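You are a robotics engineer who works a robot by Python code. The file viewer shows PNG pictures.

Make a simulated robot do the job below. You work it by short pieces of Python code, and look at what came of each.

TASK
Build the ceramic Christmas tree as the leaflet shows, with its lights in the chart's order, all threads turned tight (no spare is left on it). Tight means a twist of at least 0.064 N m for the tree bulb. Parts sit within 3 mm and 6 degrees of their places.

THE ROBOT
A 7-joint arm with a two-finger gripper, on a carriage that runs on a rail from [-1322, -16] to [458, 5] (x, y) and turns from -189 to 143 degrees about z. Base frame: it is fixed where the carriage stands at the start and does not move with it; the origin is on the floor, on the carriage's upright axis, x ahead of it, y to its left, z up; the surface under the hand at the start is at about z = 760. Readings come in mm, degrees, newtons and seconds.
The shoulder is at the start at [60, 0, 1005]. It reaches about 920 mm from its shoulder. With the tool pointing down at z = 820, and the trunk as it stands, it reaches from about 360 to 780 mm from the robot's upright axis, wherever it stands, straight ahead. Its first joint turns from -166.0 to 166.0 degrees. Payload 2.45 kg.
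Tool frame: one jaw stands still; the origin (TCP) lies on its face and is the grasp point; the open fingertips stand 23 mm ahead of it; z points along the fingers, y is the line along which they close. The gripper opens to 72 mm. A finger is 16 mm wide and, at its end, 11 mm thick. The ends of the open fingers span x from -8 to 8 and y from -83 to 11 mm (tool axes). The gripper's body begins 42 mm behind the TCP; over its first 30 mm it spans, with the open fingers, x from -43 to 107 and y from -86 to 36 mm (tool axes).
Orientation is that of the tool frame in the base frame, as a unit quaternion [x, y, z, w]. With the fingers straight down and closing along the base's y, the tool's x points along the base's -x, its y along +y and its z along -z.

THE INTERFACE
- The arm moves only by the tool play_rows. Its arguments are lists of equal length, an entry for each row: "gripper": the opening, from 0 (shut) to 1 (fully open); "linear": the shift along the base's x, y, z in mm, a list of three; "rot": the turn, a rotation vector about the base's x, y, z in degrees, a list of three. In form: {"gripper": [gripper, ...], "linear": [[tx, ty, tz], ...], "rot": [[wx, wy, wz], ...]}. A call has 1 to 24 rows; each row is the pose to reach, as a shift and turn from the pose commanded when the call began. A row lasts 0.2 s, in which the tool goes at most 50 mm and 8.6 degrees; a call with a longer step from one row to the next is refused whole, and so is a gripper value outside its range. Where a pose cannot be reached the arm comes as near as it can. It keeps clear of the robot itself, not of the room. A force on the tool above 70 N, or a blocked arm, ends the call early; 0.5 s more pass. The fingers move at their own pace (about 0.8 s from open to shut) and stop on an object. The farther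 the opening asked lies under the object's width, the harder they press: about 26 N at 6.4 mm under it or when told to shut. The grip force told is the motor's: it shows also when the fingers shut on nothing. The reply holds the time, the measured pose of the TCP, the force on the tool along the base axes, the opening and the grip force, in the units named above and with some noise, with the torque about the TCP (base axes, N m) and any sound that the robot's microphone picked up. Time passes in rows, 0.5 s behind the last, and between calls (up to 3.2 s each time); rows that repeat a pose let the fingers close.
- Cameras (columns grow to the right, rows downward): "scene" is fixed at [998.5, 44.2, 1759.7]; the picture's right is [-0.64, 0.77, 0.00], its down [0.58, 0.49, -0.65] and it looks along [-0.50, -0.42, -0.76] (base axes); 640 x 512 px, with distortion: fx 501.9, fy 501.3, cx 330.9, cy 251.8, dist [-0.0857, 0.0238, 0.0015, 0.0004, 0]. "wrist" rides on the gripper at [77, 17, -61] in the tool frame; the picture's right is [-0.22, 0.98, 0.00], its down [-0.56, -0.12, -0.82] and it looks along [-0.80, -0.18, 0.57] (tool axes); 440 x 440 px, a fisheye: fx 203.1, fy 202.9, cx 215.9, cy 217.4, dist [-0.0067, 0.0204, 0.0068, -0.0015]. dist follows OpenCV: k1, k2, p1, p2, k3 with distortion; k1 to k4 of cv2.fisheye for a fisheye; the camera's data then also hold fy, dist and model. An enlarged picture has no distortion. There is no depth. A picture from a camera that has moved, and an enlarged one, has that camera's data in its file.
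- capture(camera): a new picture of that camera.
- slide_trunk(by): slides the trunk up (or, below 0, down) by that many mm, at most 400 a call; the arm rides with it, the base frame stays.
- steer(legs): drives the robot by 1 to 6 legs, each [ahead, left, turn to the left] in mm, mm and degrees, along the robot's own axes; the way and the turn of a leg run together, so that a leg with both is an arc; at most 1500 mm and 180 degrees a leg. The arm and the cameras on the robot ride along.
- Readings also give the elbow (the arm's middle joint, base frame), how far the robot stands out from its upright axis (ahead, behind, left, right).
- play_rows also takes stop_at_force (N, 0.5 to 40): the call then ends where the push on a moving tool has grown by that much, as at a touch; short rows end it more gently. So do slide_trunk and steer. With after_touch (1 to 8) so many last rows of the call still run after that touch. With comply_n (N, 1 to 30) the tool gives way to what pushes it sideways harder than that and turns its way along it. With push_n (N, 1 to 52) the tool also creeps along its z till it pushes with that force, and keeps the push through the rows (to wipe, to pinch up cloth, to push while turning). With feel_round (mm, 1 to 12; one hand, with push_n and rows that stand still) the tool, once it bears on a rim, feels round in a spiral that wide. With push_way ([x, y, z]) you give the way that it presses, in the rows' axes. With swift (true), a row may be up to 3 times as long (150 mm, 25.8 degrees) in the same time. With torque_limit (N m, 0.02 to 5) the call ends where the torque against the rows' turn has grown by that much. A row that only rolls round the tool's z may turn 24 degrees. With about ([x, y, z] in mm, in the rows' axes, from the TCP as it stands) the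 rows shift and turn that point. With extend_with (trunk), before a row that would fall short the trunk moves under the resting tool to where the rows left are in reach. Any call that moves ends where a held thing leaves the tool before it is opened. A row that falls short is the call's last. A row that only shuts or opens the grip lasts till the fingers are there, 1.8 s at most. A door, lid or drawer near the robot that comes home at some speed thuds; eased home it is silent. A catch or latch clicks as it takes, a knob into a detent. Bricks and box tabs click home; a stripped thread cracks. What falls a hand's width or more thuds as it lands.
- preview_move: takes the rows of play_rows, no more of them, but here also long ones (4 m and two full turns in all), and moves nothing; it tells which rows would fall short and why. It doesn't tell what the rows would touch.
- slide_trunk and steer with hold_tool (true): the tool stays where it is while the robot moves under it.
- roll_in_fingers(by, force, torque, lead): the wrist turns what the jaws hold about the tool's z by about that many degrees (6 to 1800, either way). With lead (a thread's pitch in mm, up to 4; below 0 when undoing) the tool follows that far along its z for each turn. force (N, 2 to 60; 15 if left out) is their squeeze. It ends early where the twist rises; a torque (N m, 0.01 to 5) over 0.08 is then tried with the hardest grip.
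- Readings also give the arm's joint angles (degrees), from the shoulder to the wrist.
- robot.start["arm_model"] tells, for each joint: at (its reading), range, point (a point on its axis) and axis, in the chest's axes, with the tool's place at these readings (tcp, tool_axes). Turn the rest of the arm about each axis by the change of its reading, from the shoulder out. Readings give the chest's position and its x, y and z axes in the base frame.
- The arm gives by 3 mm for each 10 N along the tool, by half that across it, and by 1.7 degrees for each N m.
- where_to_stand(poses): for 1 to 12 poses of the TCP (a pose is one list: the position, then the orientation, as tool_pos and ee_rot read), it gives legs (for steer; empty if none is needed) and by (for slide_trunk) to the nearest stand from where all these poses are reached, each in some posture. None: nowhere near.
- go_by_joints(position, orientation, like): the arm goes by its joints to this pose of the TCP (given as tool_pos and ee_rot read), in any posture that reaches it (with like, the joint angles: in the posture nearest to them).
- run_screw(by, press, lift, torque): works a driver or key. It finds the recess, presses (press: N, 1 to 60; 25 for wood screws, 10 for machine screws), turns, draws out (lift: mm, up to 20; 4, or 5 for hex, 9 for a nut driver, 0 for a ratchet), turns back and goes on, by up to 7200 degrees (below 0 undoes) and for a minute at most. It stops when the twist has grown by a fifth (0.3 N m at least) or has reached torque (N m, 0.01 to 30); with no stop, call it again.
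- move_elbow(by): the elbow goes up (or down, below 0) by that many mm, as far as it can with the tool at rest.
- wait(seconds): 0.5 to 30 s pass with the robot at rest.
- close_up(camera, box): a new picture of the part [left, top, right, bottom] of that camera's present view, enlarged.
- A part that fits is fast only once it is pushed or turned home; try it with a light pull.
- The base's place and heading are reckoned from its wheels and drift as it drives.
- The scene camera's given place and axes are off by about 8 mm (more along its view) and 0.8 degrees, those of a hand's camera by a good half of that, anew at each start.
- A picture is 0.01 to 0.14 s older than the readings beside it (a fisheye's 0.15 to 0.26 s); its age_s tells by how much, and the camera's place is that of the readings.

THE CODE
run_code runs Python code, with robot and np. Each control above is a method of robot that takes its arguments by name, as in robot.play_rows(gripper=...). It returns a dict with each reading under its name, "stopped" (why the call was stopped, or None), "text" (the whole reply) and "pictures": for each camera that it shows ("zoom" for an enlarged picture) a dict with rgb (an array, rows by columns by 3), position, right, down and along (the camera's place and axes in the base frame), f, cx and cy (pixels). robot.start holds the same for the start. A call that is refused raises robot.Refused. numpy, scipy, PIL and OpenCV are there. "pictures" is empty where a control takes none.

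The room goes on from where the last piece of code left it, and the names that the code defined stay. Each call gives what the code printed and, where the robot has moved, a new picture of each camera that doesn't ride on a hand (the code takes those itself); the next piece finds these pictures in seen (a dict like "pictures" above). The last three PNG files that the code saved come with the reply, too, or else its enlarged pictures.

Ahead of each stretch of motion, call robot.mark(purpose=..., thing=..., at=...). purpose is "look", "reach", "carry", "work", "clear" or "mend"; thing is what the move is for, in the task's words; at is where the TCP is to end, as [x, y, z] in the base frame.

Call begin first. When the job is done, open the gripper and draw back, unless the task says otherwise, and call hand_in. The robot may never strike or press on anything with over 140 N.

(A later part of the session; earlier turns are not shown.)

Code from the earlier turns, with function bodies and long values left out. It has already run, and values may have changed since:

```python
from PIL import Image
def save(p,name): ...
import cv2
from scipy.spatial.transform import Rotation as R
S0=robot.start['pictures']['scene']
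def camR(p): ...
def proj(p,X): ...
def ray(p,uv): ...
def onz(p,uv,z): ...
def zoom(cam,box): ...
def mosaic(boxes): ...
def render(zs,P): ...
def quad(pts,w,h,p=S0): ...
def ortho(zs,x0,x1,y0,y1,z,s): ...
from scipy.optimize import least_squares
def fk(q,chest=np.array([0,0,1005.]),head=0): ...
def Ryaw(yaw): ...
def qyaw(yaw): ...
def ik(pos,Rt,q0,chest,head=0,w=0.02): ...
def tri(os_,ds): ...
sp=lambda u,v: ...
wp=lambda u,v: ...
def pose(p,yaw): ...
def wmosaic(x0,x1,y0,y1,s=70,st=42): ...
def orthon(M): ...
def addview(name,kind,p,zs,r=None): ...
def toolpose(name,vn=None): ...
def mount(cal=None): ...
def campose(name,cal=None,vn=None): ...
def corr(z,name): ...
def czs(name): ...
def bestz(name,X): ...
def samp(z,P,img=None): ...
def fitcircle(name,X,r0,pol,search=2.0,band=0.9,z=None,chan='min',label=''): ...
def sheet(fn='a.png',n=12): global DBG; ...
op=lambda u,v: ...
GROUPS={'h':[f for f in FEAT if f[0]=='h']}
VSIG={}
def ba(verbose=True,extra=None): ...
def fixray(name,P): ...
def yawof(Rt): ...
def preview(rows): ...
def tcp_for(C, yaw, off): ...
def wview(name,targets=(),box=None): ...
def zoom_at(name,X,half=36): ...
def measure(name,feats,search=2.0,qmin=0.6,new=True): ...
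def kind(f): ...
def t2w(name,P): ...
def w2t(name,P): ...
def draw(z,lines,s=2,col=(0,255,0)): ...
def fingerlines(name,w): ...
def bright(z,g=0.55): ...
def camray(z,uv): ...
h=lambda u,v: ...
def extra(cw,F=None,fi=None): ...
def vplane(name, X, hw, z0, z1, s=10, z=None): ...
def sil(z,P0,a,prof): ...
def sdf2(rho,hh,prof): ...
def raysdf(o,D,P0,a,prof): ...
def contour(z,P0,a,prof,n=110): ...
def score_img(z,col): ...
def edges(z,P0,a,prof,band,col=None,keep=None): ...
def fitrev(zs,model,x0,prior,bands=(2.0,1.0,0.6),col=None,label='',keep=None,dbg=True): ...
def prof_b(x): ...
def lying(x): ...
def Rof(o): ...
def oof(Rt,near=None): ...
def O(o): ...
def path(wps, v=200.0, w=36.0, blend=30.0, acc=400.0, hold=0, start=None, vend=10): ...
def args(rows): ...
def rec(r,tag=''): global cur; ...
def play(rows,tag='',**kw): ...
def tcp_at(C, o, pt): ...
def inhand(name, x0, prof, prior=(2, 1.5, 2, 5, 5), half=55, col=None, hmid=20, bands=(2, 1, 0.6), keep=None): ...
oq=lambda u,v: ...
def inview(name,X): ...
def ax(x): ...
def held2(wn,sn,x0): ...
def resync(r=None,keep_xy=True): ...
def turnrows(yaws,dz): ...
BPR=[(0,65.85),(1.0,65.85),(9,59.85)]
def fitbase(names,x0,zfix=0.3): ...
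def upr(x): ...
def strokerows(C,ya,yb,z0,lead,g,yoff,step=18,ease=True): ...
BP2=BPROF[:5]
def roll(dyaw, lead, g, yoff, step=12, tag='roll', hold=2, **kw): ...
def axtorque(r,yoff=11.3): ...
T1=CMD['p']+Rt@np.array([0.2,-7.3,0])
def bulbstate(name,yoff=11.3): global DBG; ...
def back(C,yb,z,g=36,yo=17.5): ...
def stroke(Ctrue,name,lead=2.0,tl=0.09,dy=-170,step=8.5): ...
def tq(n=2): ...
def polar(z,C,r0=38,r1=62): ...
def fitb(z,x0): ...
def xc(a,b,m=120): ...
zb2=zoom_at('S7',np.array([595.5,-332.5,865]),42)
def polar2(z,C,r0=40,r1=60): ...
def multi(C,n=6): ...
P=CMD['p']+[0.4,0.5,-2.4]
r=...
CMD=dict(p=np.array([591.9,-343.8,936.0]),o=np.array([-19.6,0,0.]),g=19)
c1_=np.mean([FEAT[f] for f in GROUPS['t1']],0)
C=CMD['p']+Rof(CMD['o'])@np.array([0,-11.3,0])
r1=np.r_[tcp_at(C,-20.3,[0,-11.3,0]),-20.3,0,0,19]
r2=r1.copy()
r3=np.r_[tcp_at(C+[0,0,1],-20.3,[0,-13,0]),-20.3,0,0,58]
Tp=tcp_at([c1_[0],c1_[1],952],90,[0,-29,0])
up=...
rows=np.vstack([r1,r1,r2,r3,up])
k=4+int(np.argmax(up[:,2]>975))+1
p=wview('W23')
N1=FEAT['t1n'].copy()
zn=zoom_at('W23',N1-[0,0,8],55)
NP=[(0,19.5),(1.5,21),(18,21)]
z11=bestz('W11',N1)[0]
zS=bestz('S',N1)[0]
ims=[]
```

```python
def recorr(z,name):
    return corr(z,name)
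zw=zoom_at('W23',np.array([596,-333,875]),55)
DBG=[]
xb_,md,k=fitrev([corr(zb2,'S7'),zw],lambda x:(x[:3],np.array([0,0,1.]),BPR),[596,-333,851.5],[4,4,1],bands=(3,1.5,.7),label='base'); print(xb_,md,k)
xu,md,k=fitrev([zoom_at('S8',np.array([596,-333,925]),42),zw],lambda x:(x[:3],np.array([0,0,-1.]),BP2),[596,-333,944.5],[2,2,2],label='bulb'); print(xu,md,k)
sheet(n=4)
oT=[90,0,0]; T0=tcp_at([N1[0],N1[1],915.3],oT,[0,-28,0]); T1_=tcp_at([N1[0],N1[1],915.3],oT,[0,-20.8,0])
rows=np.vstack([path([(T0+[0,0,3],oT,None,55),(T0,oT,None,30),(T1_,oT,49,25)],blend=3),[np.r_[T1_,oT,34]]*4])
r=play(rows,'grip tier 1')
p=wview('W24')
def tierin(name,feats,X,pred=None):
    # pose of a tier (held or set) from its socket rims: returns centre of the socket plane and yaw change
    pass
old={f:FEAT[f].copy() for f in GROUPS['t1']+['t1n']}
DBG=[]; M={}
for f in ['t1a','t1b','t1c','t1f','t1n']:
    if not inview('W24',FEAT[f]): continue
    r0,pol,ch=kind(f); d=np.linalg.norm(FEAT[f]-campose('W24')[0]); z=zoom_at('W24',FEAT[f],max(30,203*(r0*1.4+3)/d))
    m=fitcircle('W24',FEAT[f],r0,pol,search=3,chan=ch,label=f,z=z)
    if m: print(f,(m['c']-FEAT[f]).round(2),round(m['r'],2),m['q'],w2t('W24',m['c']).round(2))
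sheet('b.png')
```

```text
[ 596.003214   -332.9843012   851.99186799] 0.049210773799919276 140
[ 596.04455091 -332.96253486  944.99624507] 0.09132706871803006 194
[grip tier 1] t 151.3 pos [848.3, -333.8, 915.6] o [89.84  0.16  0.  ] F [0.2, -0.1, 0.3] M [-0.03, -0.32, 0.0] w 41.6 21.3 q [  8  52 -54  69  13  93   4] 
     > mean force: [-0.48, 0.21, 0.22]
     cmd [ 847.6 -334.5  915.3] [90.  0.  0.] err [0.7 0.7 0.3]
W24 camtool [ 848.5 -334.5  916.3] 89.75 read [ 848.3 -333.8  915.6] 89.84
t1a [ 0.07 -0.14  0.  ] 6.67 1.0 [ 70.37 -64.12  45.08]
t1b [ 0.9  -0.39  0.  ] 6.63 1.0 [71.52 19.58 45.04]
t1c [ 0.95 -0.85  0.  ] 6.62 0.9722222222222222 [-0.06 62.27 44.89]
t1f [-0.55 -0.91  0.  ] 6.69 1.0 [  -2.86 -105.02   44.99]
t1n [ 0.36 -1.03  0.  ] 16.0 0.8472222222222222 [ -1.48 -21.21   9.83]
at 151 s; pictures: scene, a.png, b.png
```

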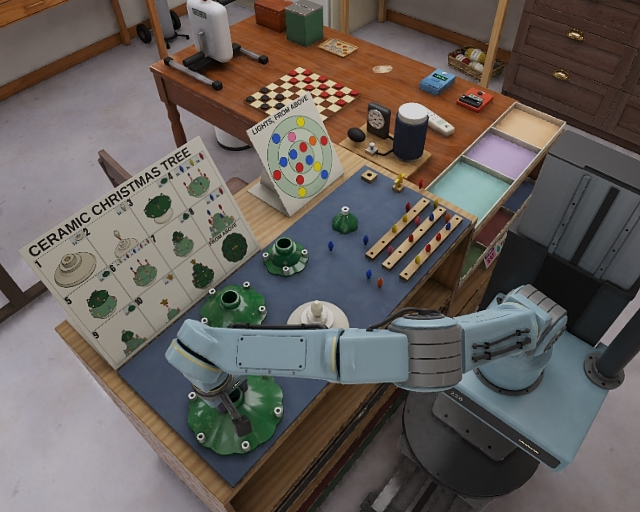

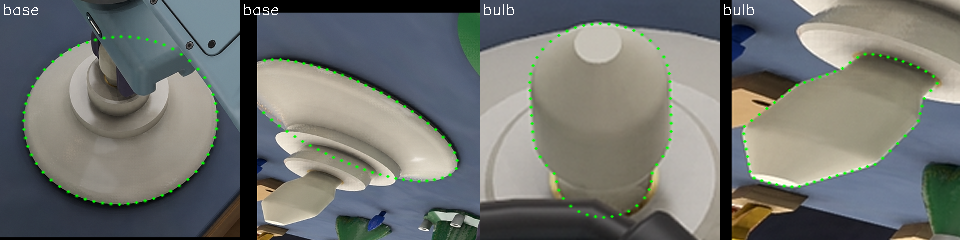

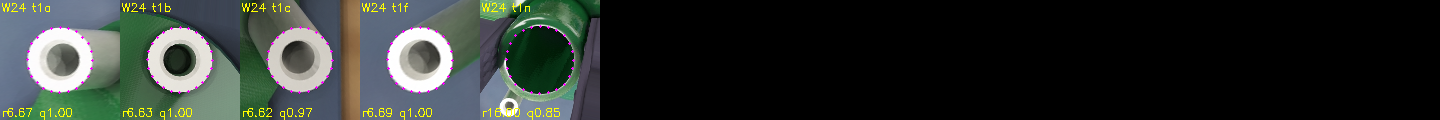

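```python
BASE=np.array([596.0,-333.0,903.8])
MODEL={}
def mkmodel(t,feats,neck):
    P=np.array([FEAT[f] for f in feats]); n=len(feats)
    def f(x):
        return np.linalg.norm(P[:,:2]-x[:2],axis=1)-x[2]
    x=least_squares(f,[*P[:,:2].mean(0),60]).x; c=np.r_[x[:2],P[:,2].mean()]
    an=np.degrees(np.arctan2(P[:,1]-c[1],P[:,0]-c[0])); a0={6:0,5:54,4:45}[n]; st=360/n
    nom=a0+st*np.round((an-a0)/st); print(t,c.round(2),'r',round(x[2],2),'yaw',(an-nom).round(2),'neck',(FEAT[neck]-c).round(2))
    MODEL[t]={f:np.array([x[2]*np.cos(np.radians(a)),x[2]*np.sin(np.radians(a)),0]) for f,a in zip(feats,nom)}; MODEL[t][neck]=np.array([0,0,35.1])
    return np.r_[c,0,0,(an-nom).mean()]
TP={t:mkmodel(t,GROUPS[t],t+'n') for t in ('t1','t2','t3')}
def tpts(t,x): 
    Rm=R.from_rotvec(np.radians(x[3:])).as_matrix(); return {f:x[:3]+Rm@p for f,p in MODEL[t].items()}
def tierpose(t,views,x0,feats=None,search=3,prior=(5,5,5,2,2,3),qmin=0.7):
    x0=np.array(x0,float); P=tpts(t,x0); ob=[]
    for name in views:
        for f in (feats or MODEL[t]):
            if not inview(name,P[f]): continue
            r0,pol,ch=kind(f); d=np.linalg.norm(P[f]-campose(name)[0]); wr=VIEWS[name]['kind']=='wrist'
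            z,mg=bestz(name,P[f]) if not wr else (None,0)
            if z is None or mg<70: z=zoom_at(name,P[f],max(30 if wr else 42,VIEWS[name]['pic']['f']*(r0*1.4+search)/d))
            m=fitcircle(name,P[f],r0,pol,search=search,chan=ch,label=f,z=z)
            if m and m['q']>qmin and abs(m['r']-r0)<0.3+0.02*r0: ob.append((name,f,m))
    def fun(x):
        P=tpts(t,x); out=[]
        for name,f,m in ob:
            o,Rc=campose(name); out.append(np.cross(Rc@(P[f]-o),m['ray'])/(0.05+0.2*m['px']))
        return np.concatenate(out+[(x-x0)/np.array(prior)])
    s=least_squares(fun,x0,loss='soft_l1',f_scale=2); sd=np.sqrt(np.diag(np.linalg.inv(s.jac.T@s.jac)))
    print(t,'pose',s.x.round(2),'sd',sd.round(2),[n+':'+f for n,f,m in ob],'maxres',np.abs(s.fun[:-6]).max().round(1) if ob else None)
    return s.x
DBG=[]
x=tierpose('t1',['W24'],TP['t1']); ctool=w2t('W24',x[:3]); print(ctool)
Th=tcp_at([BASE[0],BASE[1],0],[90.3,0,0],[ctool[0],ctool[1],0]); Th[2]=1024
robot.mark(purpose='carry',thing='big tier',at=[float(Th[0]),float(Th[1]),953.])
rows=path([(CMD['p']+[0,0,60],None,None,90),(CMD['p']+[-45,0,116],None,None,130),(Th+[14,0,8],[90.3,0,0],None,150),(Th,None,None,60)],blend=[30,30,8],hold=1)
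print(len(rows)); play(rows,'carry tier 1')
p=wview('W25'); addview('S9','scene',S0,[])
x0=np.r_[t2w('W25',ctool)[0],0,0,1]; x=tierpose('t1',['W25'],x0); print('in tool',w2t('W25',x[:3]))
xs=tierpose('t1',['S9'],x,prior=(5,5,.3,.1,.1,3)); sheet()
Image.fromarray(cv2.resize(p['rgb'],(660,660))).save('b.png')
```

```text
t1 [ 826.8  -334.53  871.04] r 82.89 yaw [0.73 0.74 0.72 0.74 0.71 0.74] neck [ 0.02  0.05 35.11]
t2 [ 684.02 -496.09  871.03] r 63.92 yaw [0.74 0.71 0.7  0.66 0.73] neck [ 0.54  1.06 36.61]
t3 [ 504.5  -513.24  871.08] r 44.9 yaw [0.75 0.71 0.73 0.84] neck [-0.01 -0.03 34.94]
t1 pose [ 827.49 -334.79  871.82   -0.03    0.15    0.61] sd [0.04 0.05 0.06 0.06 0.05 0.03] ['W24:t1a', 'W24:t1b', 'W24:t1c', 'W24:t1d', 'W24:t1e', 'W24:t1f', 'W24:t1n'] maxres 1.0
[ -0.8228813  -20.88894288  44.15207634]
15
[carry tier 1] t 154.6 pos [617.2, -331.7, 1023.5] o [90.32  0.16 -0.32] F [-0.1, -0.3, -4.3] M [0.03, -0.1, 0.02] w 41.6 20.8 q [  0  23 -67 100  -2  85  -8] 
     cmd [ 616.9 -332.1 1024. ] [90.3  0.   0. ] err [ 0.3  0.4 -0.5]
W25 camtool [ 618.3 -332.5 1024.6] 90.42 read [ 617.2 -331.7 1023.5] 90.32
t1 pose [ 597.25 -333.01  979.8     0.03   -0.24    1.18] sd [0.04 0.05 0.06 0.06 0.05 0.03] ['W25:t1a', 'W25:t1b', 'W25:t1c', 'W25:t1d', 'W25:t1e', 'W25:t1f', 'W25:t1n'] maxres 0.9
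in tool [ -0.86548758 -20.84332236  44.11783735]
t1 pose [ 596.68 -333.    979.87    0.02   -0.26    1.23] sd [0.15 0.14 0.27 0.08 0.07 0.05] ['S9:t1a', 'S9:t1b', 'S9:t1c', 'S9:t1d', 'S9:t1f'] maxres 0.5
at 155 s; pictures: scene, a.png, b.png
```

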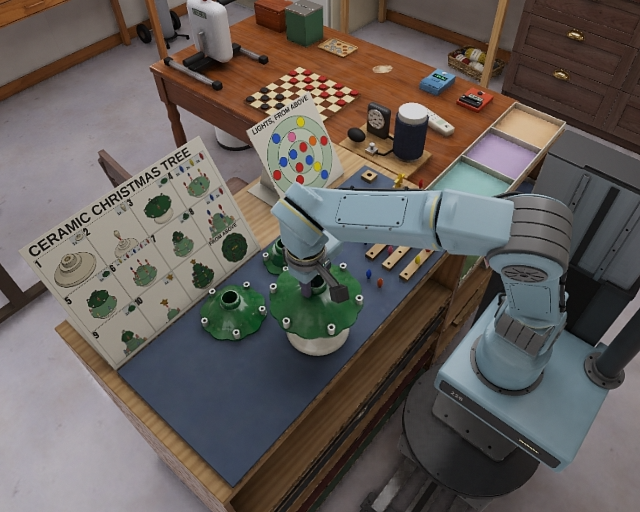

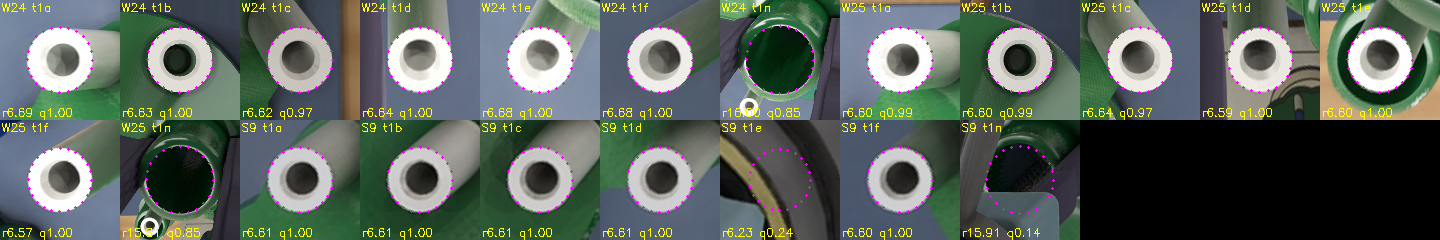

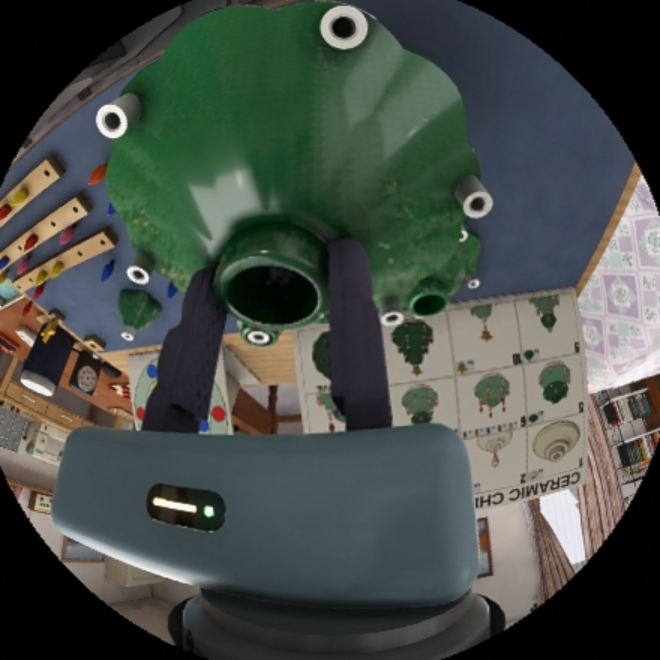

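```python
oT=[89.9,0,0]; P=CMD['p']+[-0.8,-0.15,0]
play(path([(np.r_[P[:2],1012],oT,None,50),(np.r_[P[:2],977],oT,None,60)],blend=5),'lower')
def descend(z1,step,force,tag,**kw):
    P=CMD['p'].copy(); n=int(np.ceil(abs(P[2]-z1)/step)); zs=np.linspace(P[2],z1,n+1)[1:]
    r=play([np.r_[P[:2],z,CMD['o'],CMD['g']] for z in zs],tag,stop_at_force=force,**kw)
    if r['stopped']: CMD['p']=np.r_[P[:2],r['tool_pos'][2]]
    return r
r=descend(946,3,10,'seat')
p=wview('W26'); DBG=[]
x=tierpose('t1',['W26'],np.r_[t2w('W26',ctool)[0],0,0,0.8]); print('in tool',w2t('W26',x[:3])); DBG=[]
save(zoom_at('S9',np.array([596,-333,890]),50),'a.png')
```

```text
[lower] t 156.1 pos [615.9, -331.5, 976.8] o [90.   -0.24 -0.08] F [-0.4, -0.1, -4.0] M [0.02, -0.07, 0.03] w 41.6 20.8 q [  2  26 -65 106   4  76  -7] 
     cmd [ 616.1 -332.2  977. ] [89.9  0.   0. ] err [-0.2  0.7 -0.2]
[seat] t 158.7 pos [616.4, -333.5, 954.9] o [90.    0.08 -0.08] F [0.9, 0.4, -2.9] M [-0.02, -0.06, 0.0] w 41.6 20.9 q [  3  27 -64 108   7  74  -8] STOP: stopped in row 10: the force on the tool changed by as much as was asked; the commanded pose now lies on the row's line, as far along as the tool got
     > stopped in row 10: the force on the tool changed by as much as was asked; the commanded pose now lies on the row's line, as far along as the tool got
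     cmd [ 616.1 -332.2  946. ] [89.9  0.   0. ] err [ 0.3 -1.3  8.9]
W26 camtool [ 615.3 -332.8  956.7] 89.95 read [ 616.4 -333.5  954.9] 90.0
t1 pose [ 595.09 -333.89  911.66    0.03    0.01    0.78] sd [0.04 0.05 0.06 0.06 0.05 0.03] ['W26:t1a', 'W26:t1b', 'W26:t1c', 'W26:t1d', 'W26:t1e', 'W26:t1f', 'W26:t1n'] maxres 0.6
in tool [ -0.8566646  -20.79852596  44.08948364]
at 159 s; pictures: scene, a.png
```

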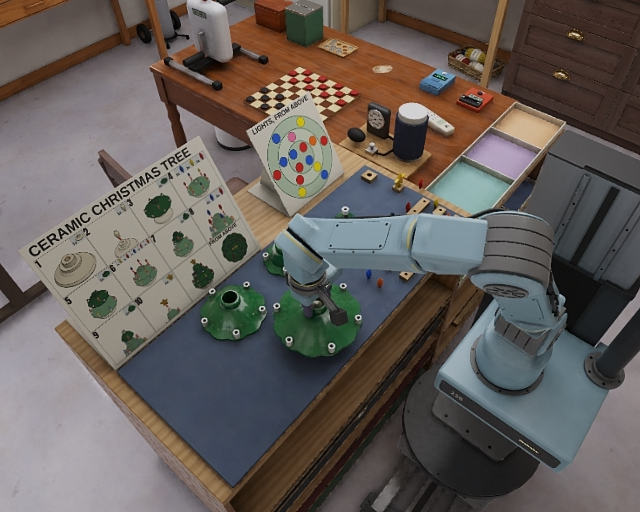

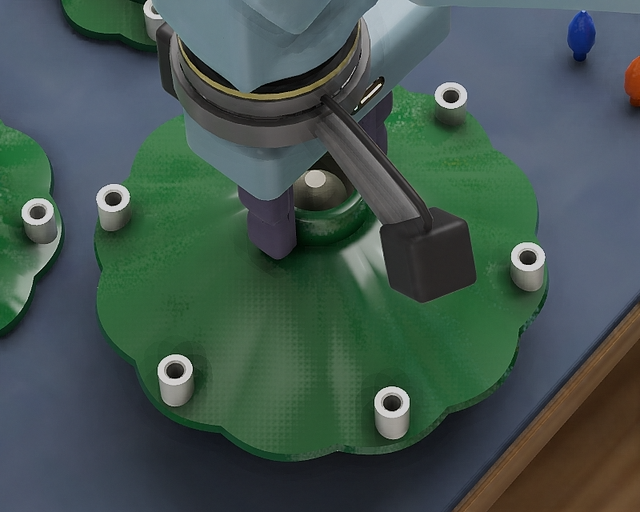

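```python
CMD['p'][2]=955.4
def hold(dz,n=3,g=None):
    return [np.r_[CMD['p']+[0,0,dz],CMD['o'],CMD['g'] if g is None else g]]*n
robot.mark(purpose='work',thing='big tier',at=CMD['p'].round(1).tolist())
r=play(hold(-2.5,1)+hold(-5.5,3),'press')
r=play(hold(3,1)+hold(6,1)+hold(8.0,3),'pull')
p=wview('W27'); x=tierpose('t1',['S9','W27'][1:],np.r_[t2w('W27',ctool)[0],0,0,0.8]); DBG=[]
VIEWS['S9']['zs']=[]; xs=tierpose('t1',['S9'],x,prior=(5,5,2,.1,.1,3)); DBG=[]
zw=zoom_at('W27',np.array([596,-333,945]),40); zs=zoom_at('S9',np.array([596,-333,945]),42)
Image.fromarray(np.hstack([zs['rgb'],cv2.resize(zw['rgb'],(512,512))])).save('a.png')
```

```text
[press] t 159.5 pos [616.4, -333.5, 954.8] o [90.   -0.08  0.08] F [2.3, -1.8, 13.0] M [0.02, 0.1, 0.01] w 41.6 21.4 q [  3  28 -63 108   7  73  -8] 
     > mean force: [2.7, -1.17, 12.32]
     cmd [ 616.1 -332.2  949.9] [89.9  0.   0. ] err [ 0.3 -1.3  4.9]
[pull] t 160.6 pos [618.2, -331.7, 957.4] o [90.    0.08 -0.08] F [-0.3, -0.2, -4.7] M [-0.03, -0.07, 0.03] w 41.6 21.7 q [  3  27 -64 108   7  74  -8] 
     > mean force: [-0.21, -0.52, -4.16]
     cmd [ 616.1 -332.2  957.9] [89.9  0.   0. ] err [ 2.1  0.5 -0.5]
W27 camtool [ 616.9 -331.5  958. ] 89.83 read [ 618.2 -331.7  957.4] 90.0
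t1 pose [ 596.78 -332.37  913.61    0.01   -0.05    0.69] sd [0.04 0.05 0.06 0.06 0.05 0.03] ['W27:t1a', 'W27:t1b', 'W27:t1c', 'W27:t1d', 'W27:t1e', 'W27:t1f', 'W27:t1n'] maxres 0.6
t1 pose [ 596.12 -332.19  912.73    0.08   -0.05    0.74] sd [0.29 0.27 0.61 0.09 0.08 0.05] ['S9:t1a', 'S9:t1b', 'S9:t1c', 'S9:t1d', 'S9:t1f'] maxres 0.6
at 161 s; pictures: scene, a.png
```

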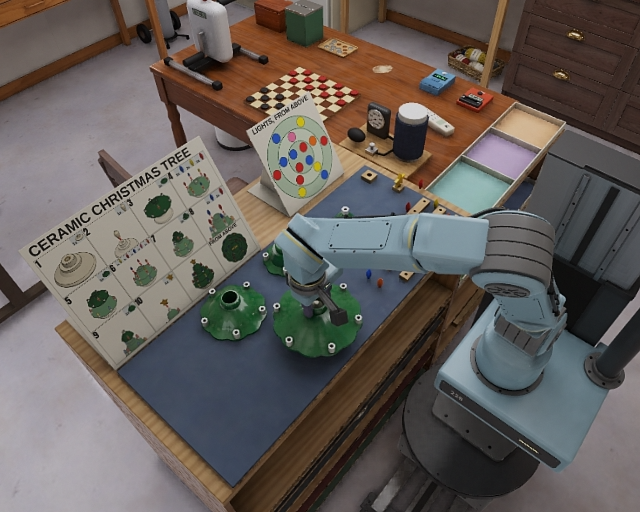

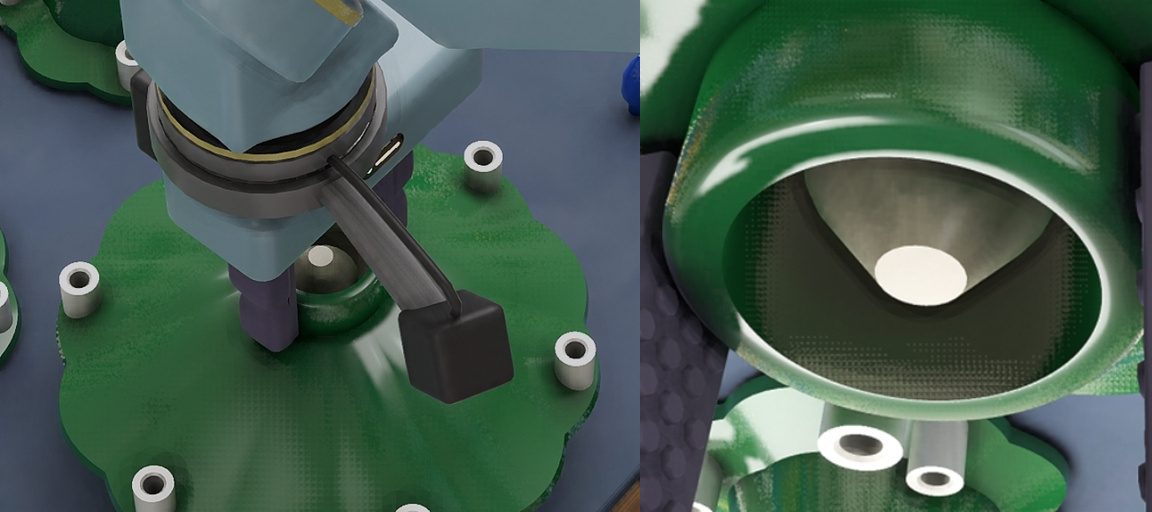

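```python
oS=campose('S')[0]
def tip0(u,v,z):
    d=fixray('S',op(u,v)); return oS+d*(z-oS[2])/d[2]
LS={'b0':('blue',(199,142),1),'r0':('red',(302,141),1),'r1':('red',(403,141),1),'y0':('yellow',(506,141),1),'b1':('blue',(198,251),1),'r2':('red',(403,249),1),'y1':('yellow',(301,359),1),'y2':('yellow',(403,358),1),
'o0':('orange',(138,181),0),'y3':('yellow',(84,292),0),'p0':('pink',(269,296),0),'p1':('pink',(542,287),0),'r3':('red',(210,400),0),'r4':('red',(0,449),0),'b2':('blue',(566,431),0),'b3':('blue',(719,547),0),'o1':('orange',(750,202),0),'b4':('blue',(741,279),0)}
LT={k:tip0(*v[1],884 if v[2] else 881) for k,v in LS.items()}
print({k:v.round(0) for k,v in LT.items()})
X=LT['b3']
zs_=[bestz('S',X-[0,0,16])[0],bestz('W1',X-[0,0,16])[0]]
Image.fromarray(np.hstack([vplane('S',X,14,838,890,s=14),vplane('W1',X,14,838,890,s=14),vplane('S',LT['y2'],14,838,890,s=14),vplane('W1',LT['y2'],14,838,890,s=14)])).save('a.png')
zz=[zoom_at('W27',LT[k]-[0,0,16],30)['rgb'] for k in ('b4','o1','b2','b3')]
Image.fromarray(np.hstack(zz)).save('b.png')
```

```text
{'b0': array([ 187., -273.,  884.]), 'r0': array([ 232., -273.,  884.]), 'r1': array([ 276., -272.,  884.]), 'y0': array([ 321., -272.,  884.]), 'b1': array([ 187., -321.,  884.]), 'r2': array([ 277., -320.,  884.]), 'y1': array([ 233., -369.,  884.]), 'y2': array([ 278., -368.,  884.]), 'o0': array([ 158., -292.,  881.]), 'y3': array([ 135., -341.,  881.]), 'p0': array([ 216., -342.,  881.]), 'p1': array([ 336., -338.,  881.]), 'r3': array([ 191., -388.,  881.]), 'r4': array([  99., -410.,  881.]), 'b2': array([ 347., -401.,  881.]), 'b3': array([ 415., -452.,  881.]), 'o1': array([ 427., -300.,  881.]), 'b4': array([ 423., -334.,  881.])}
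at 161 s; pictures: a.png, b.png
```

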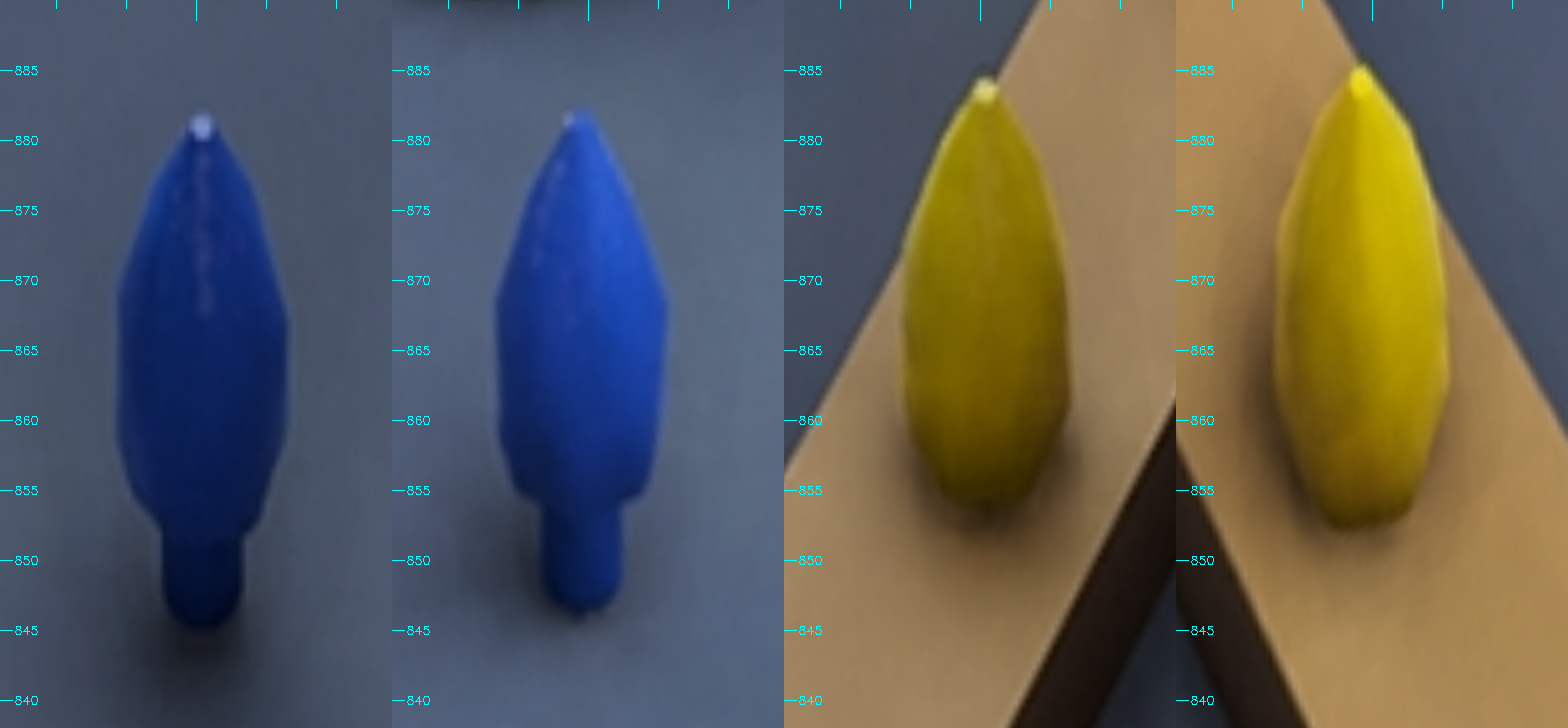

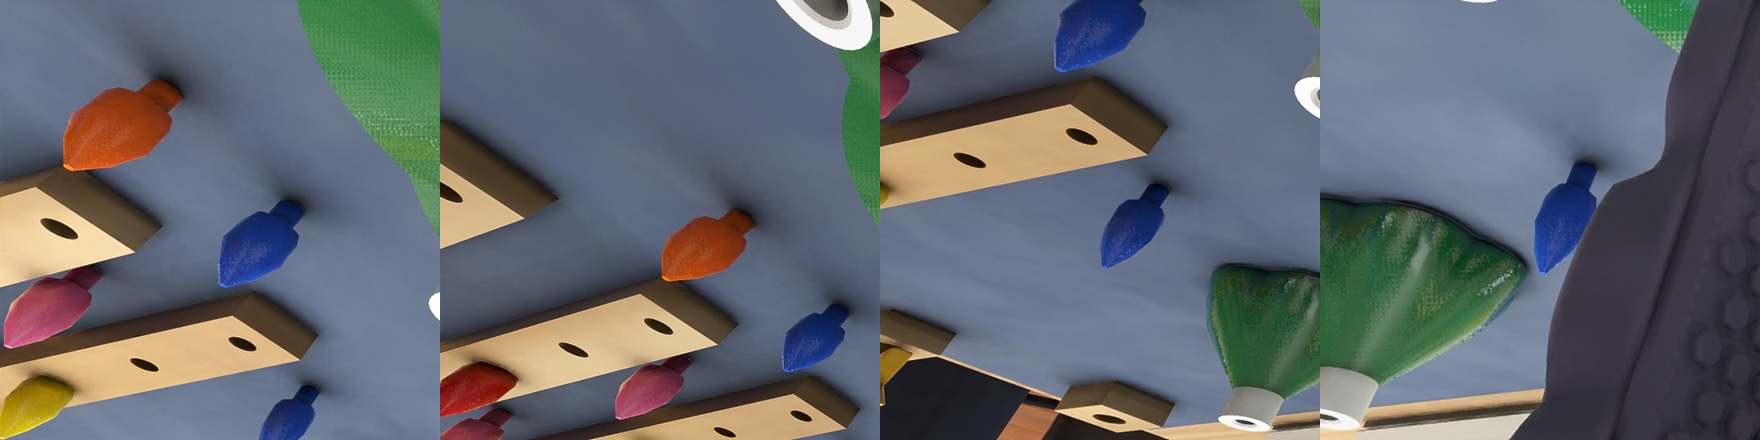

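```python
def prof_l(x): return [(0,0.8),(x[0],x[1]),(x[2],x[3]),(x[4],x[5]),(x[6],x[7]),(x[6]+0.01,x[8]),(x[9]-0.7,x[8]),(x[9],x[8]-0.7)]
DBG=[]; PS=[]
for k in ('b2','b4','o1','b3'):
    X=LT[k]; zs_=[bestz(n,X-[0,0,16])[0] for n in (('S','W1','W27') if k in('b2','b4') else ('S','W27') if k=='o1' else ('S','W1'))]
    x,md,n=fitrev(zs_,lambda x:(x[10:13],np.array([0,0,-1.]),prof_l(x)),[6,3.7,13,6,20,6,25,4.4,2.9,33,*X],[1,1,2,1,2,1,1,1,.5,1,2,2,2],label=k,bands=(1.8,1,.6)); print(k,x.round(2),round(md,2),n); PS.append(x[:10])
sheet(n=5); print(np.mean(PS,0).round(2))
```

```text
b2 [   6.54    3.98   13.13    5.81   20.75    5.8    23.52    5.24    2.97   33.05  347.15 -400.37  881.56] 0.11 299
b4 [   6.45    4.     12.8     5.77   20.78    5.98   23.59    5.05    2.88   33.21  423.23 -332.62  881.34] 0.08 278
o1 [   6.1     3.89   13.93    6.03   21.61    5.72   23.86    5.4     2.91   33.24  426.63 -298.73  881.75] 0.07 220
b3 [   5.98    3.76   13.41    6.02   21.49    5.86   24.39    4.93    2.87   33.43  414.76 -451.39  881.55] 0.05 220
[ 6.27  3.91 13.32  5.91 21.16  5.84 23.84  5.16  2.91 33.23]
at 161 s; pictures: a.png
```

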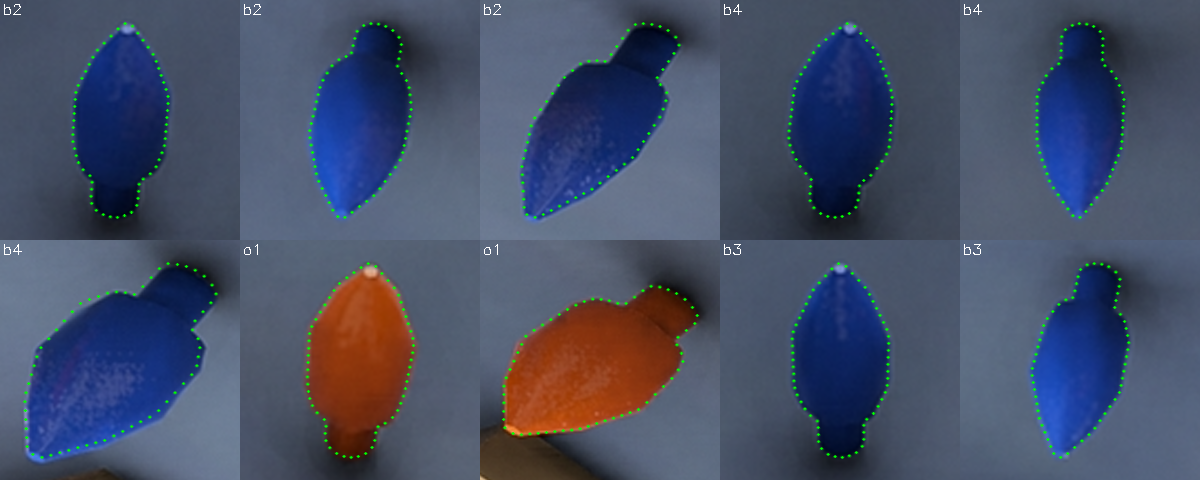

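```python
LPROF=prof_l([6.3,3.9,13.3,5.95,21,5.9,24,5.0,2.92,33.3]); LBODY=LPROF[:5]
DBG=[]; LP={}
def lmodel(prof):
    def m(x):
        a=np.array([x[3],x[4],-57.3]); a/=np.linalg.norm(a); return x[:3]-a*17,a,prof
    return m
for k,(col,_,rack) in LS.items():
    X=LT[k]+[0,1,0.5]; zs_=[bestz(n,X-[0,0,16])[0] for n in (('S','W27') if k=='o1' else ('S','W1'))]
    x,md,n=fitrev(zs_,lmodel(LBODY if rack else LPROF),[*(X-[0,0,17]),0,0],[2,2,2,3 if rack else .3,3 if rack else .3],label=k,bands=(1.8,1,.6)); LP[k]=x; print(k,x.round(1),round(md,2),n)
sheet(n=8)
```

```text
b0 [ 186.7 -272.6  866.9    3.5    4.3] 0.13 184
r0 [ 231.6 -272.   866.6    0.9    0.6] 0.08 203
r1 [ 276.5 -271.4  866.9    0.3    0.4] 0.09 212
y0 [ 321.4 -270.8  866.7    0.7    0.8] 0.07 204
b1 [ 187.3 -320.4  866.7    1.4    1.7] 0.09 198
r2 [ 277.2 -319.3  867.     0.3    0.8] 0.08 200
y1 [ 232.9 -367.7  866.8    1.     1.9] 0.09 200
y2 [ 277.9 -367.1  866.9    0.6    1.5] 0.1 196
o0 [ 159.1 -290.8  864.8   -0.     0.3] 0.11 215
y3 [ 135.8 -340.2  864.3   -1.7    0.2] 0.11 205
p0 [ 216.6 -341.   864.9    0.    -0. ] 0.11 185
p1 [ 336.5 -336.5  865.     0.1   -0. ] 0.12 199
r3 [ 191.3 -387.3  864.4    0.     0.3] 0.07 212
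r4 [  99.4 -409.9  865.4   -0.5   -0.7] 0.11 128
b2 [ 347.1 -400.3  864.5   -0.1    0.1] 0.08 218
b3 [ 414.8 -451.4  864.5   -0.1    0. ] 0.05 220
o1 [ 426.7 -298.7  864.8   -0.     0.2] 0.09 216
b4 [ 423.2 -332.6  864.4   -0.     0.1] 0.05 220
at 161 s; pictures: a.png
```

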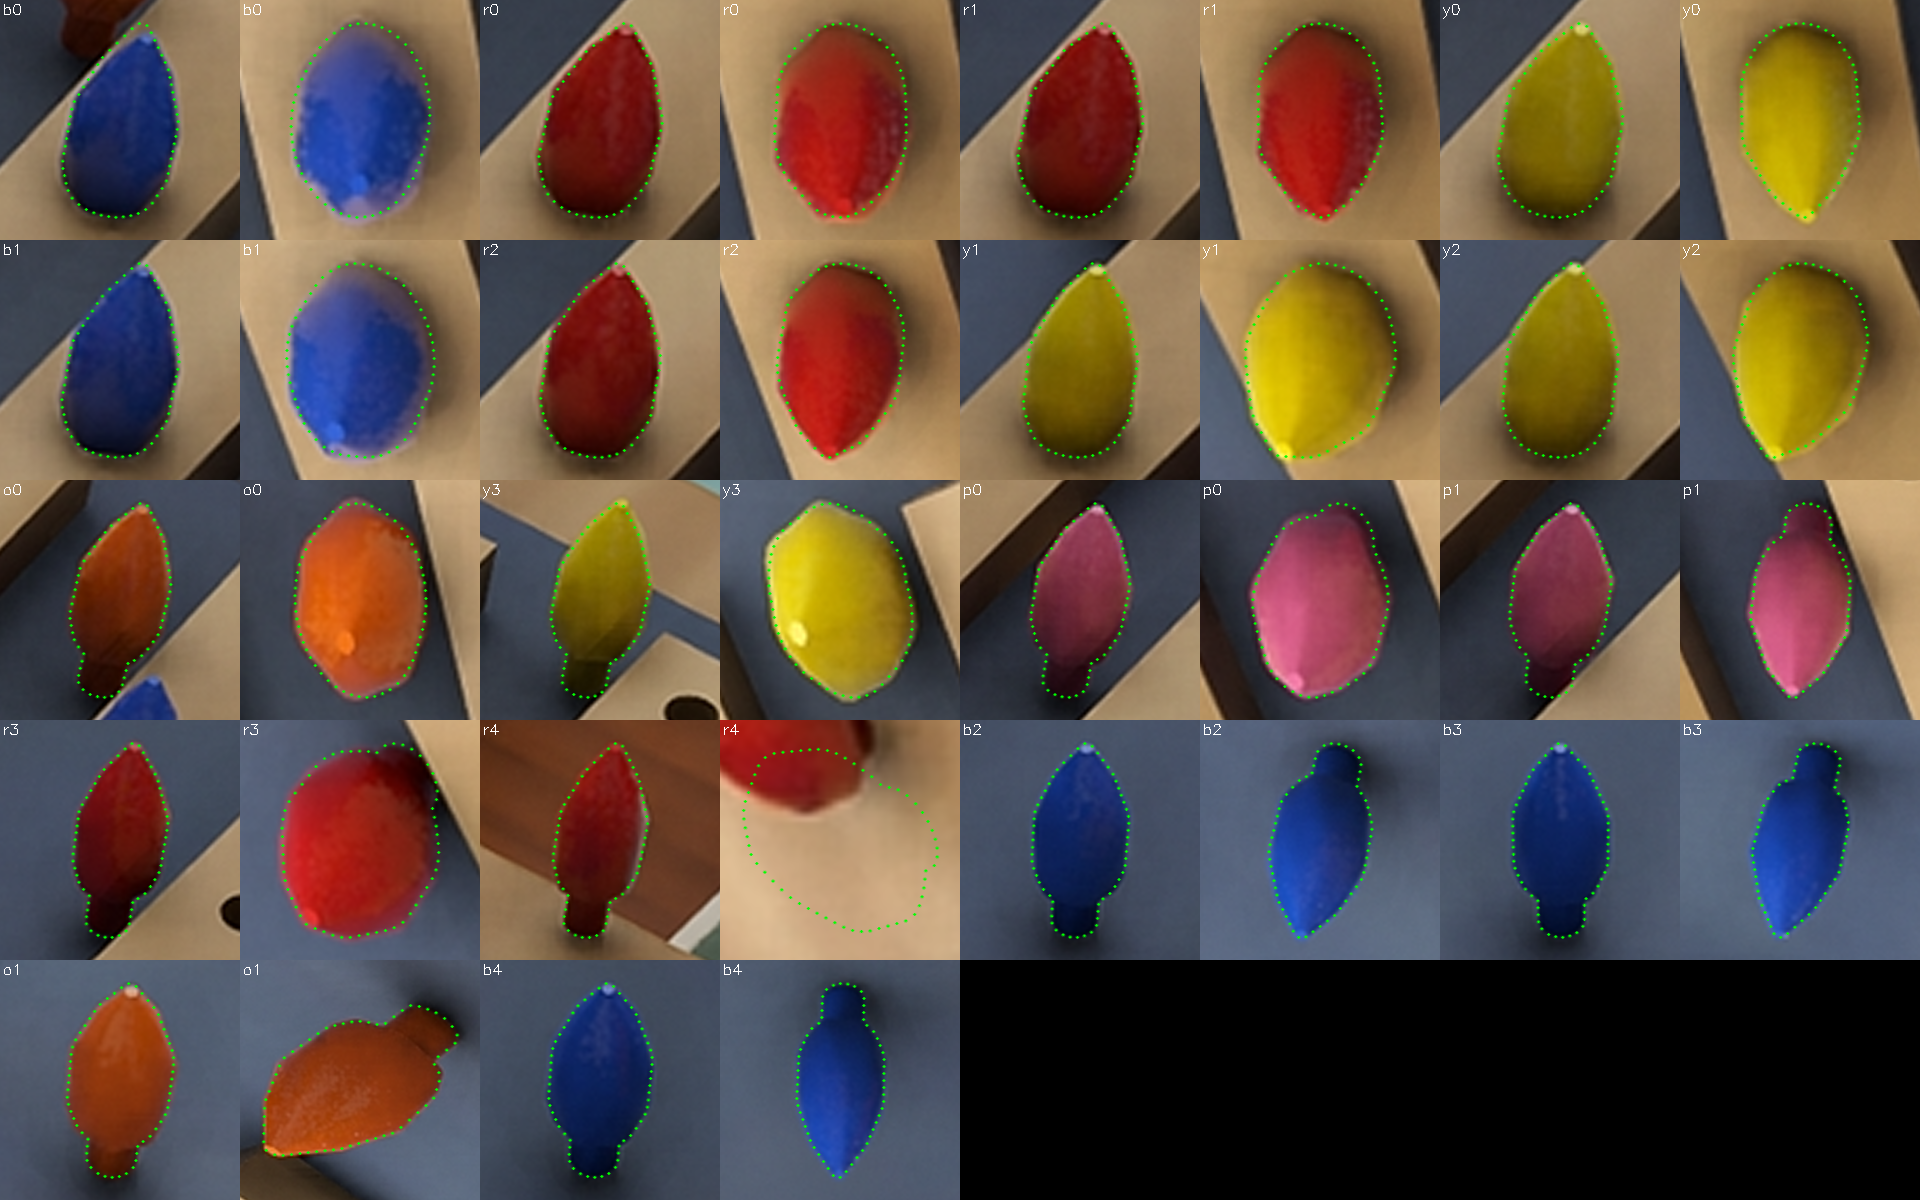

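```python
z1_,z2_=bestz('S',LT['r4']-[0,0,16])[0],bestz('W1',LT['r4']+[-6,-4,-19])[0]
DBG=[]
x,md,n=fitrev([z1_,z2_],lmodel(LPROF),[95.5,-412,861.5,0,0],[3,3,3,.3,.3],label='r4',bands=(3,1.8,1,.6)); LP['r4']=x; print('r4',x.round(1),md,n); sheet('c.png',n=2)
HG=20.0   # fingertips this far under a light's tip
def pickpose(k,yaw,off,dx=0):
    tipz=883.8 if LS[k][2] else LP[k][2]+17
    return tcp_at([LP[k][0],LP[k][1],tipz],yaw,[dx,-off,23-HG])
robot.mark(purpose='carry',thing='big tier',at=[616,-332.5,955])
P=np.array([615.8,-332.5,954.6]); o=CMD['o'].copy()
r=play([np.r_[P+[0,0,1.5],o,34],np.r_[P,o,34],np.r_[P,o,34],np.r_[P,o,34]],'set down')
robot.mark(purpose='clear',thing='big tier',at=[620,-332.5,985])
play([np.r_[P,o,52],np.r_[P+[1.5,0,0.5],o,52],np.r_[P+[4,0,5],o,52],np.r_[P+[4,0,17],o,52]],'let go')
T=pickpose('y2',90,14)
robot.mark(purpose='reach',thing='yellow light',at=pickpose('y2',90,6).round(1).tolist())
rows=path([(P+[2,0,42],90,None,120),(T+[40,5,75],90,28),(T+[0,0,52],90,None,120),(T+[0,0,28],90,None,70),(T,90,None,45)],blend=[18,40,14,5],hold=1)
print(len(rows)); play(rows,'to y2')
def lightin(name,k,x0,prior,prof,half=34):
    # x: centre (17 under the tip) in the tool frame, lean toward tool x and y in degrees
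    tp,Rt=toolpose(name)
    def mod(x):
        a=np.array([x[3],x[4],57.3]); a/=np.linalg.norm(a); return tp+Rt@(x[:3]-17*a),Rt@a,prof
    z=zoom_at(name,tp+Rt@np.array(x0[:3]),half+8)
    x,md,n=fitrev([z],mod,x0,prior,label=name+' '+k,bands=(2.2,1.2,.6),col=None)
    a=np.array([x[3],x[4],57.3]); a/=np.linalg.norm(a)
    print(k,'in tool',x.round(2),'stem end',(x[:3]+16.3*a).round(2),round(md,2),n); return x,x[:3]+16.3*a
p=wview('W28'); DBG=[]
x0=np.r_[w2t('W28',np.r_[LP['y2'][:2],866.8]),0,0]; print(x0.round(2))
xl,_=lightin('W28','y2',x0,[1.2,1.2,.4,2,2],LBODY); sheet(n=2)
Image.fromarray(cv2.resize(p['rgb'],(660,660))).save('b.png')
```

```text
r4 [  93.4 -413.1  859.1   -1.1   -0.3] 0.16205295048118845 144
[set down] t 161.5 pos [616.1, -332.7, 955.5] o [90.    0.08  0.08] F [0.1, -0.4, -1.6] M [-0.07, -0.02, 0.02] w 41.6 21.0 q [  3  27 -63 108   7  73  -8] 
     > mean force: [-0.08, 0.06, -2.24]
     cmd [ 615.8 -332.5  954.6] [89.9  0.   0. ] err [ 0.3 -0.2  0.9]
[let go] t 163.0 pos [619.2, -331.4, 971.2] o [89.84  0.08  0.08] F [-0.3, 0.7, 0.7] M [0.04, -0.01, 0.0] w 51.5 0.1 q [  2  26 -64 106   5  76  -7] 
     cmd [ 619.8 -332.5  971.6] [89.9  0.   0. ] err [-0.6  1.1 -0.4]
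17
[to y2] t 166.7 pos [291.9, -367.5, 886.2] o [90.   -0.08  0.08] F [0.3, 0.2, 0.9] M [-0.03, -0.02, 0.01] w 27.8 0.0 q [ 48  23 -60 126  14  53 -50] 
     cmd [ 291.9 -367.1  886.8] [90.  0.  0.] err [-0.  -0.4 -0.6]
W28 camtool [ 291.5 -367.5  886.3] 89.88 read [ 291.9 -367.5  886.2] 90.0
[  0.33 -13.74  19.47   0.     0.  ]
y2 in tool [  0.13 -14.77  18.49  -3.22  -1.21] stem end [ -0.78 -15.11  34.76] 0.1 99
at 167 s; pictures: scene, c.png, a.png, b.png
```

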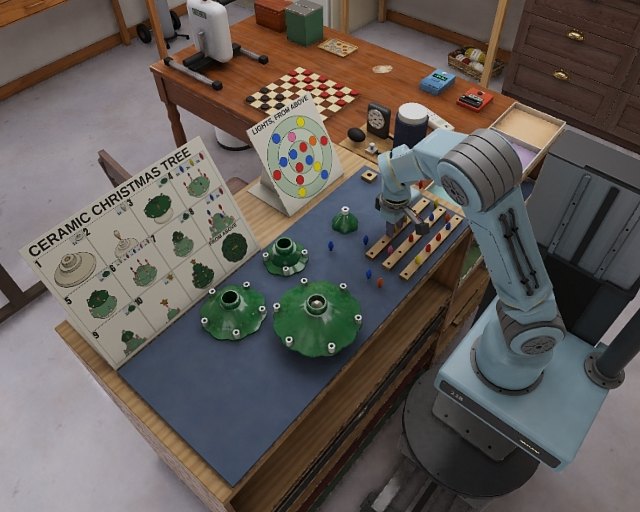

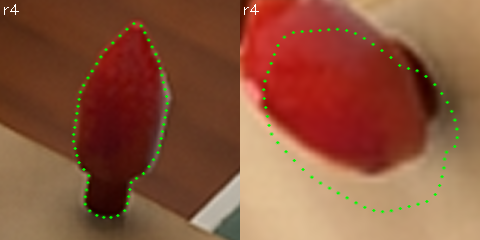

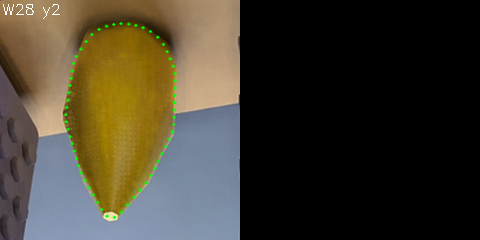

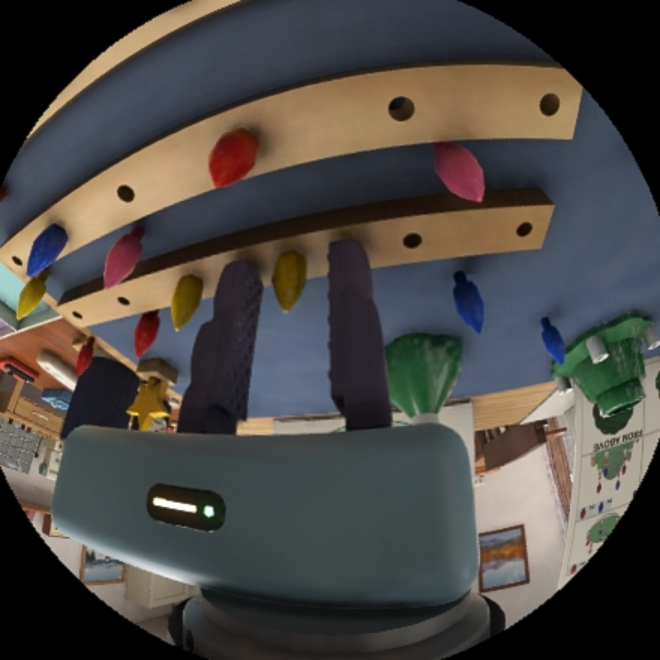

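```python
HOLES=[f for f in FEAT if f[0]=='h']
def locate(name,feats,search=2.5,nmax=7):
    ob=[]; o0=campose(name)[0]
    for f in sorted([f for f in feats if inview(name,FEAT[f])],key=lambda f:np.linalg.norm(FEAT[f]-o0))[:nmax]:
        r0,pol,ch=kind(f); d=np.linalg.norm(FEAT[f]-o0)
        try: z=zoom_at(name,FEAT[f],max(30,203*(r0*1.4+search)/d))
        except robot.Refused: continue
        m=fitcircle(name,FEAT[f],r0,pol,search=search,chan=ch,label=f,z=z)
        if m and m['q']>0.8 and abs(m['r']-r0)<0.25: ob.append((f,m))
    def fun(vn):
        o,Rc=campose(name,None,vn)
        return np.concatenate([np.cross(Rc@(FEAT[f]-o),m['ray'])/(0.08+0.2*m['px']) for f,m in ob]+[vn/np.array([.45,.45,.45,.07,.07,.07])])
    s=least_squares(fun,np.zeros(6),loss='soft_l1',f_scale=2); VN[name]=s.x
    print('locate',name,s.x.round(2),[f for f,m in ob],'maxres',np.abs(s.fun[:-6]).max().round(1) if ob else None,'tcp',toolpose(name)[0].round(2),'err',(toolpose(name)[0]-CMD['p']).round(2)); return ob
DBG=[]; ob=locate('W28',HOLES)
x0=np.r_[w2t('W28',np.r_[LP['y2'][:2],866.8]),0,0]; print(x0.round(2)); DBG=[]
xl,_=lightin('W28','y2',x0,[.6,.6,.3,2,2],LBODY); sheet(n=2)
```

```text
locate W28 [ 1.25  0.64  0.11  0.01 -0.01  0.04] ['h14', 'h15', 'h24', 'h12', 'h25', 'h21', 'h10'] maxres 0.6 tcp [ 292.94 -366.86  886.37] err [ 1.01  0.28 -0.43]
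[ -0.3  -14.99  19.58   0.     0.  ]
y2 in tool [ -0.23 -14.91  18.92  -2.08  -0.91] stem end [ -0.82 -15.17  35.21] 0.08 98
at 167 s; pictures: a.png
```

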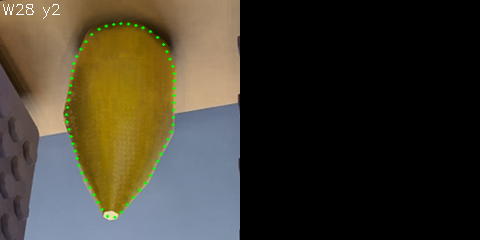

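```python
GG=5.0
def closeon(xl,gap=6.1):
    Rt=Rof(CMD['o']); d=Rt@np.array([xl[0],xl[1]+gap,0]); P=CMD['p'].copy(); o=CMD['o'].copy()
    return play([np.r_[P+d*0.35,o,18],np.r_[P+d*0.8,o,18],np.r_[P+d,o,18],np.r_[P+d,o,GG],np.r_[P+d,o,GG]],'close')
r=closeon(x0)
p=wview('W29'); DBG=[]
xl,se=lightin('W29','y2',[-0.1,-5.8,19.2,0,0],[.8,.8,.4,4,4],LBODY); sheet(n=2)
save(zoom('wrist',[170,135,260,225]),'b.png')
```

```text
[close] t 168.6 pos [284.4, -366.5, 887.1] o [90.   -0.08  0.08] F [0.1, 0.4, 0.9] M [-0.02, -0.02, -0.01] w 11.4 25.9 q [ 50  23 -59 126  14  53 -51] 
     > mean force: [0.27, 0.37, -0.2]
     cmd [ 283.  -367.4  886.8] [90.  0.  0.] err [1.4 0.9 0.3]
W29 camtool [ 284.  -367.7  888. ] 89.92 read [ 284.4 -366.5  887.1] 90.0
y2 in tool [ 0.16 -5.57 19.42 -1.83 -0.41] stem end [-0.36 -5.69 35.71] 0.13 62
at 169 s; pictures: scene, a.png, b.png
```

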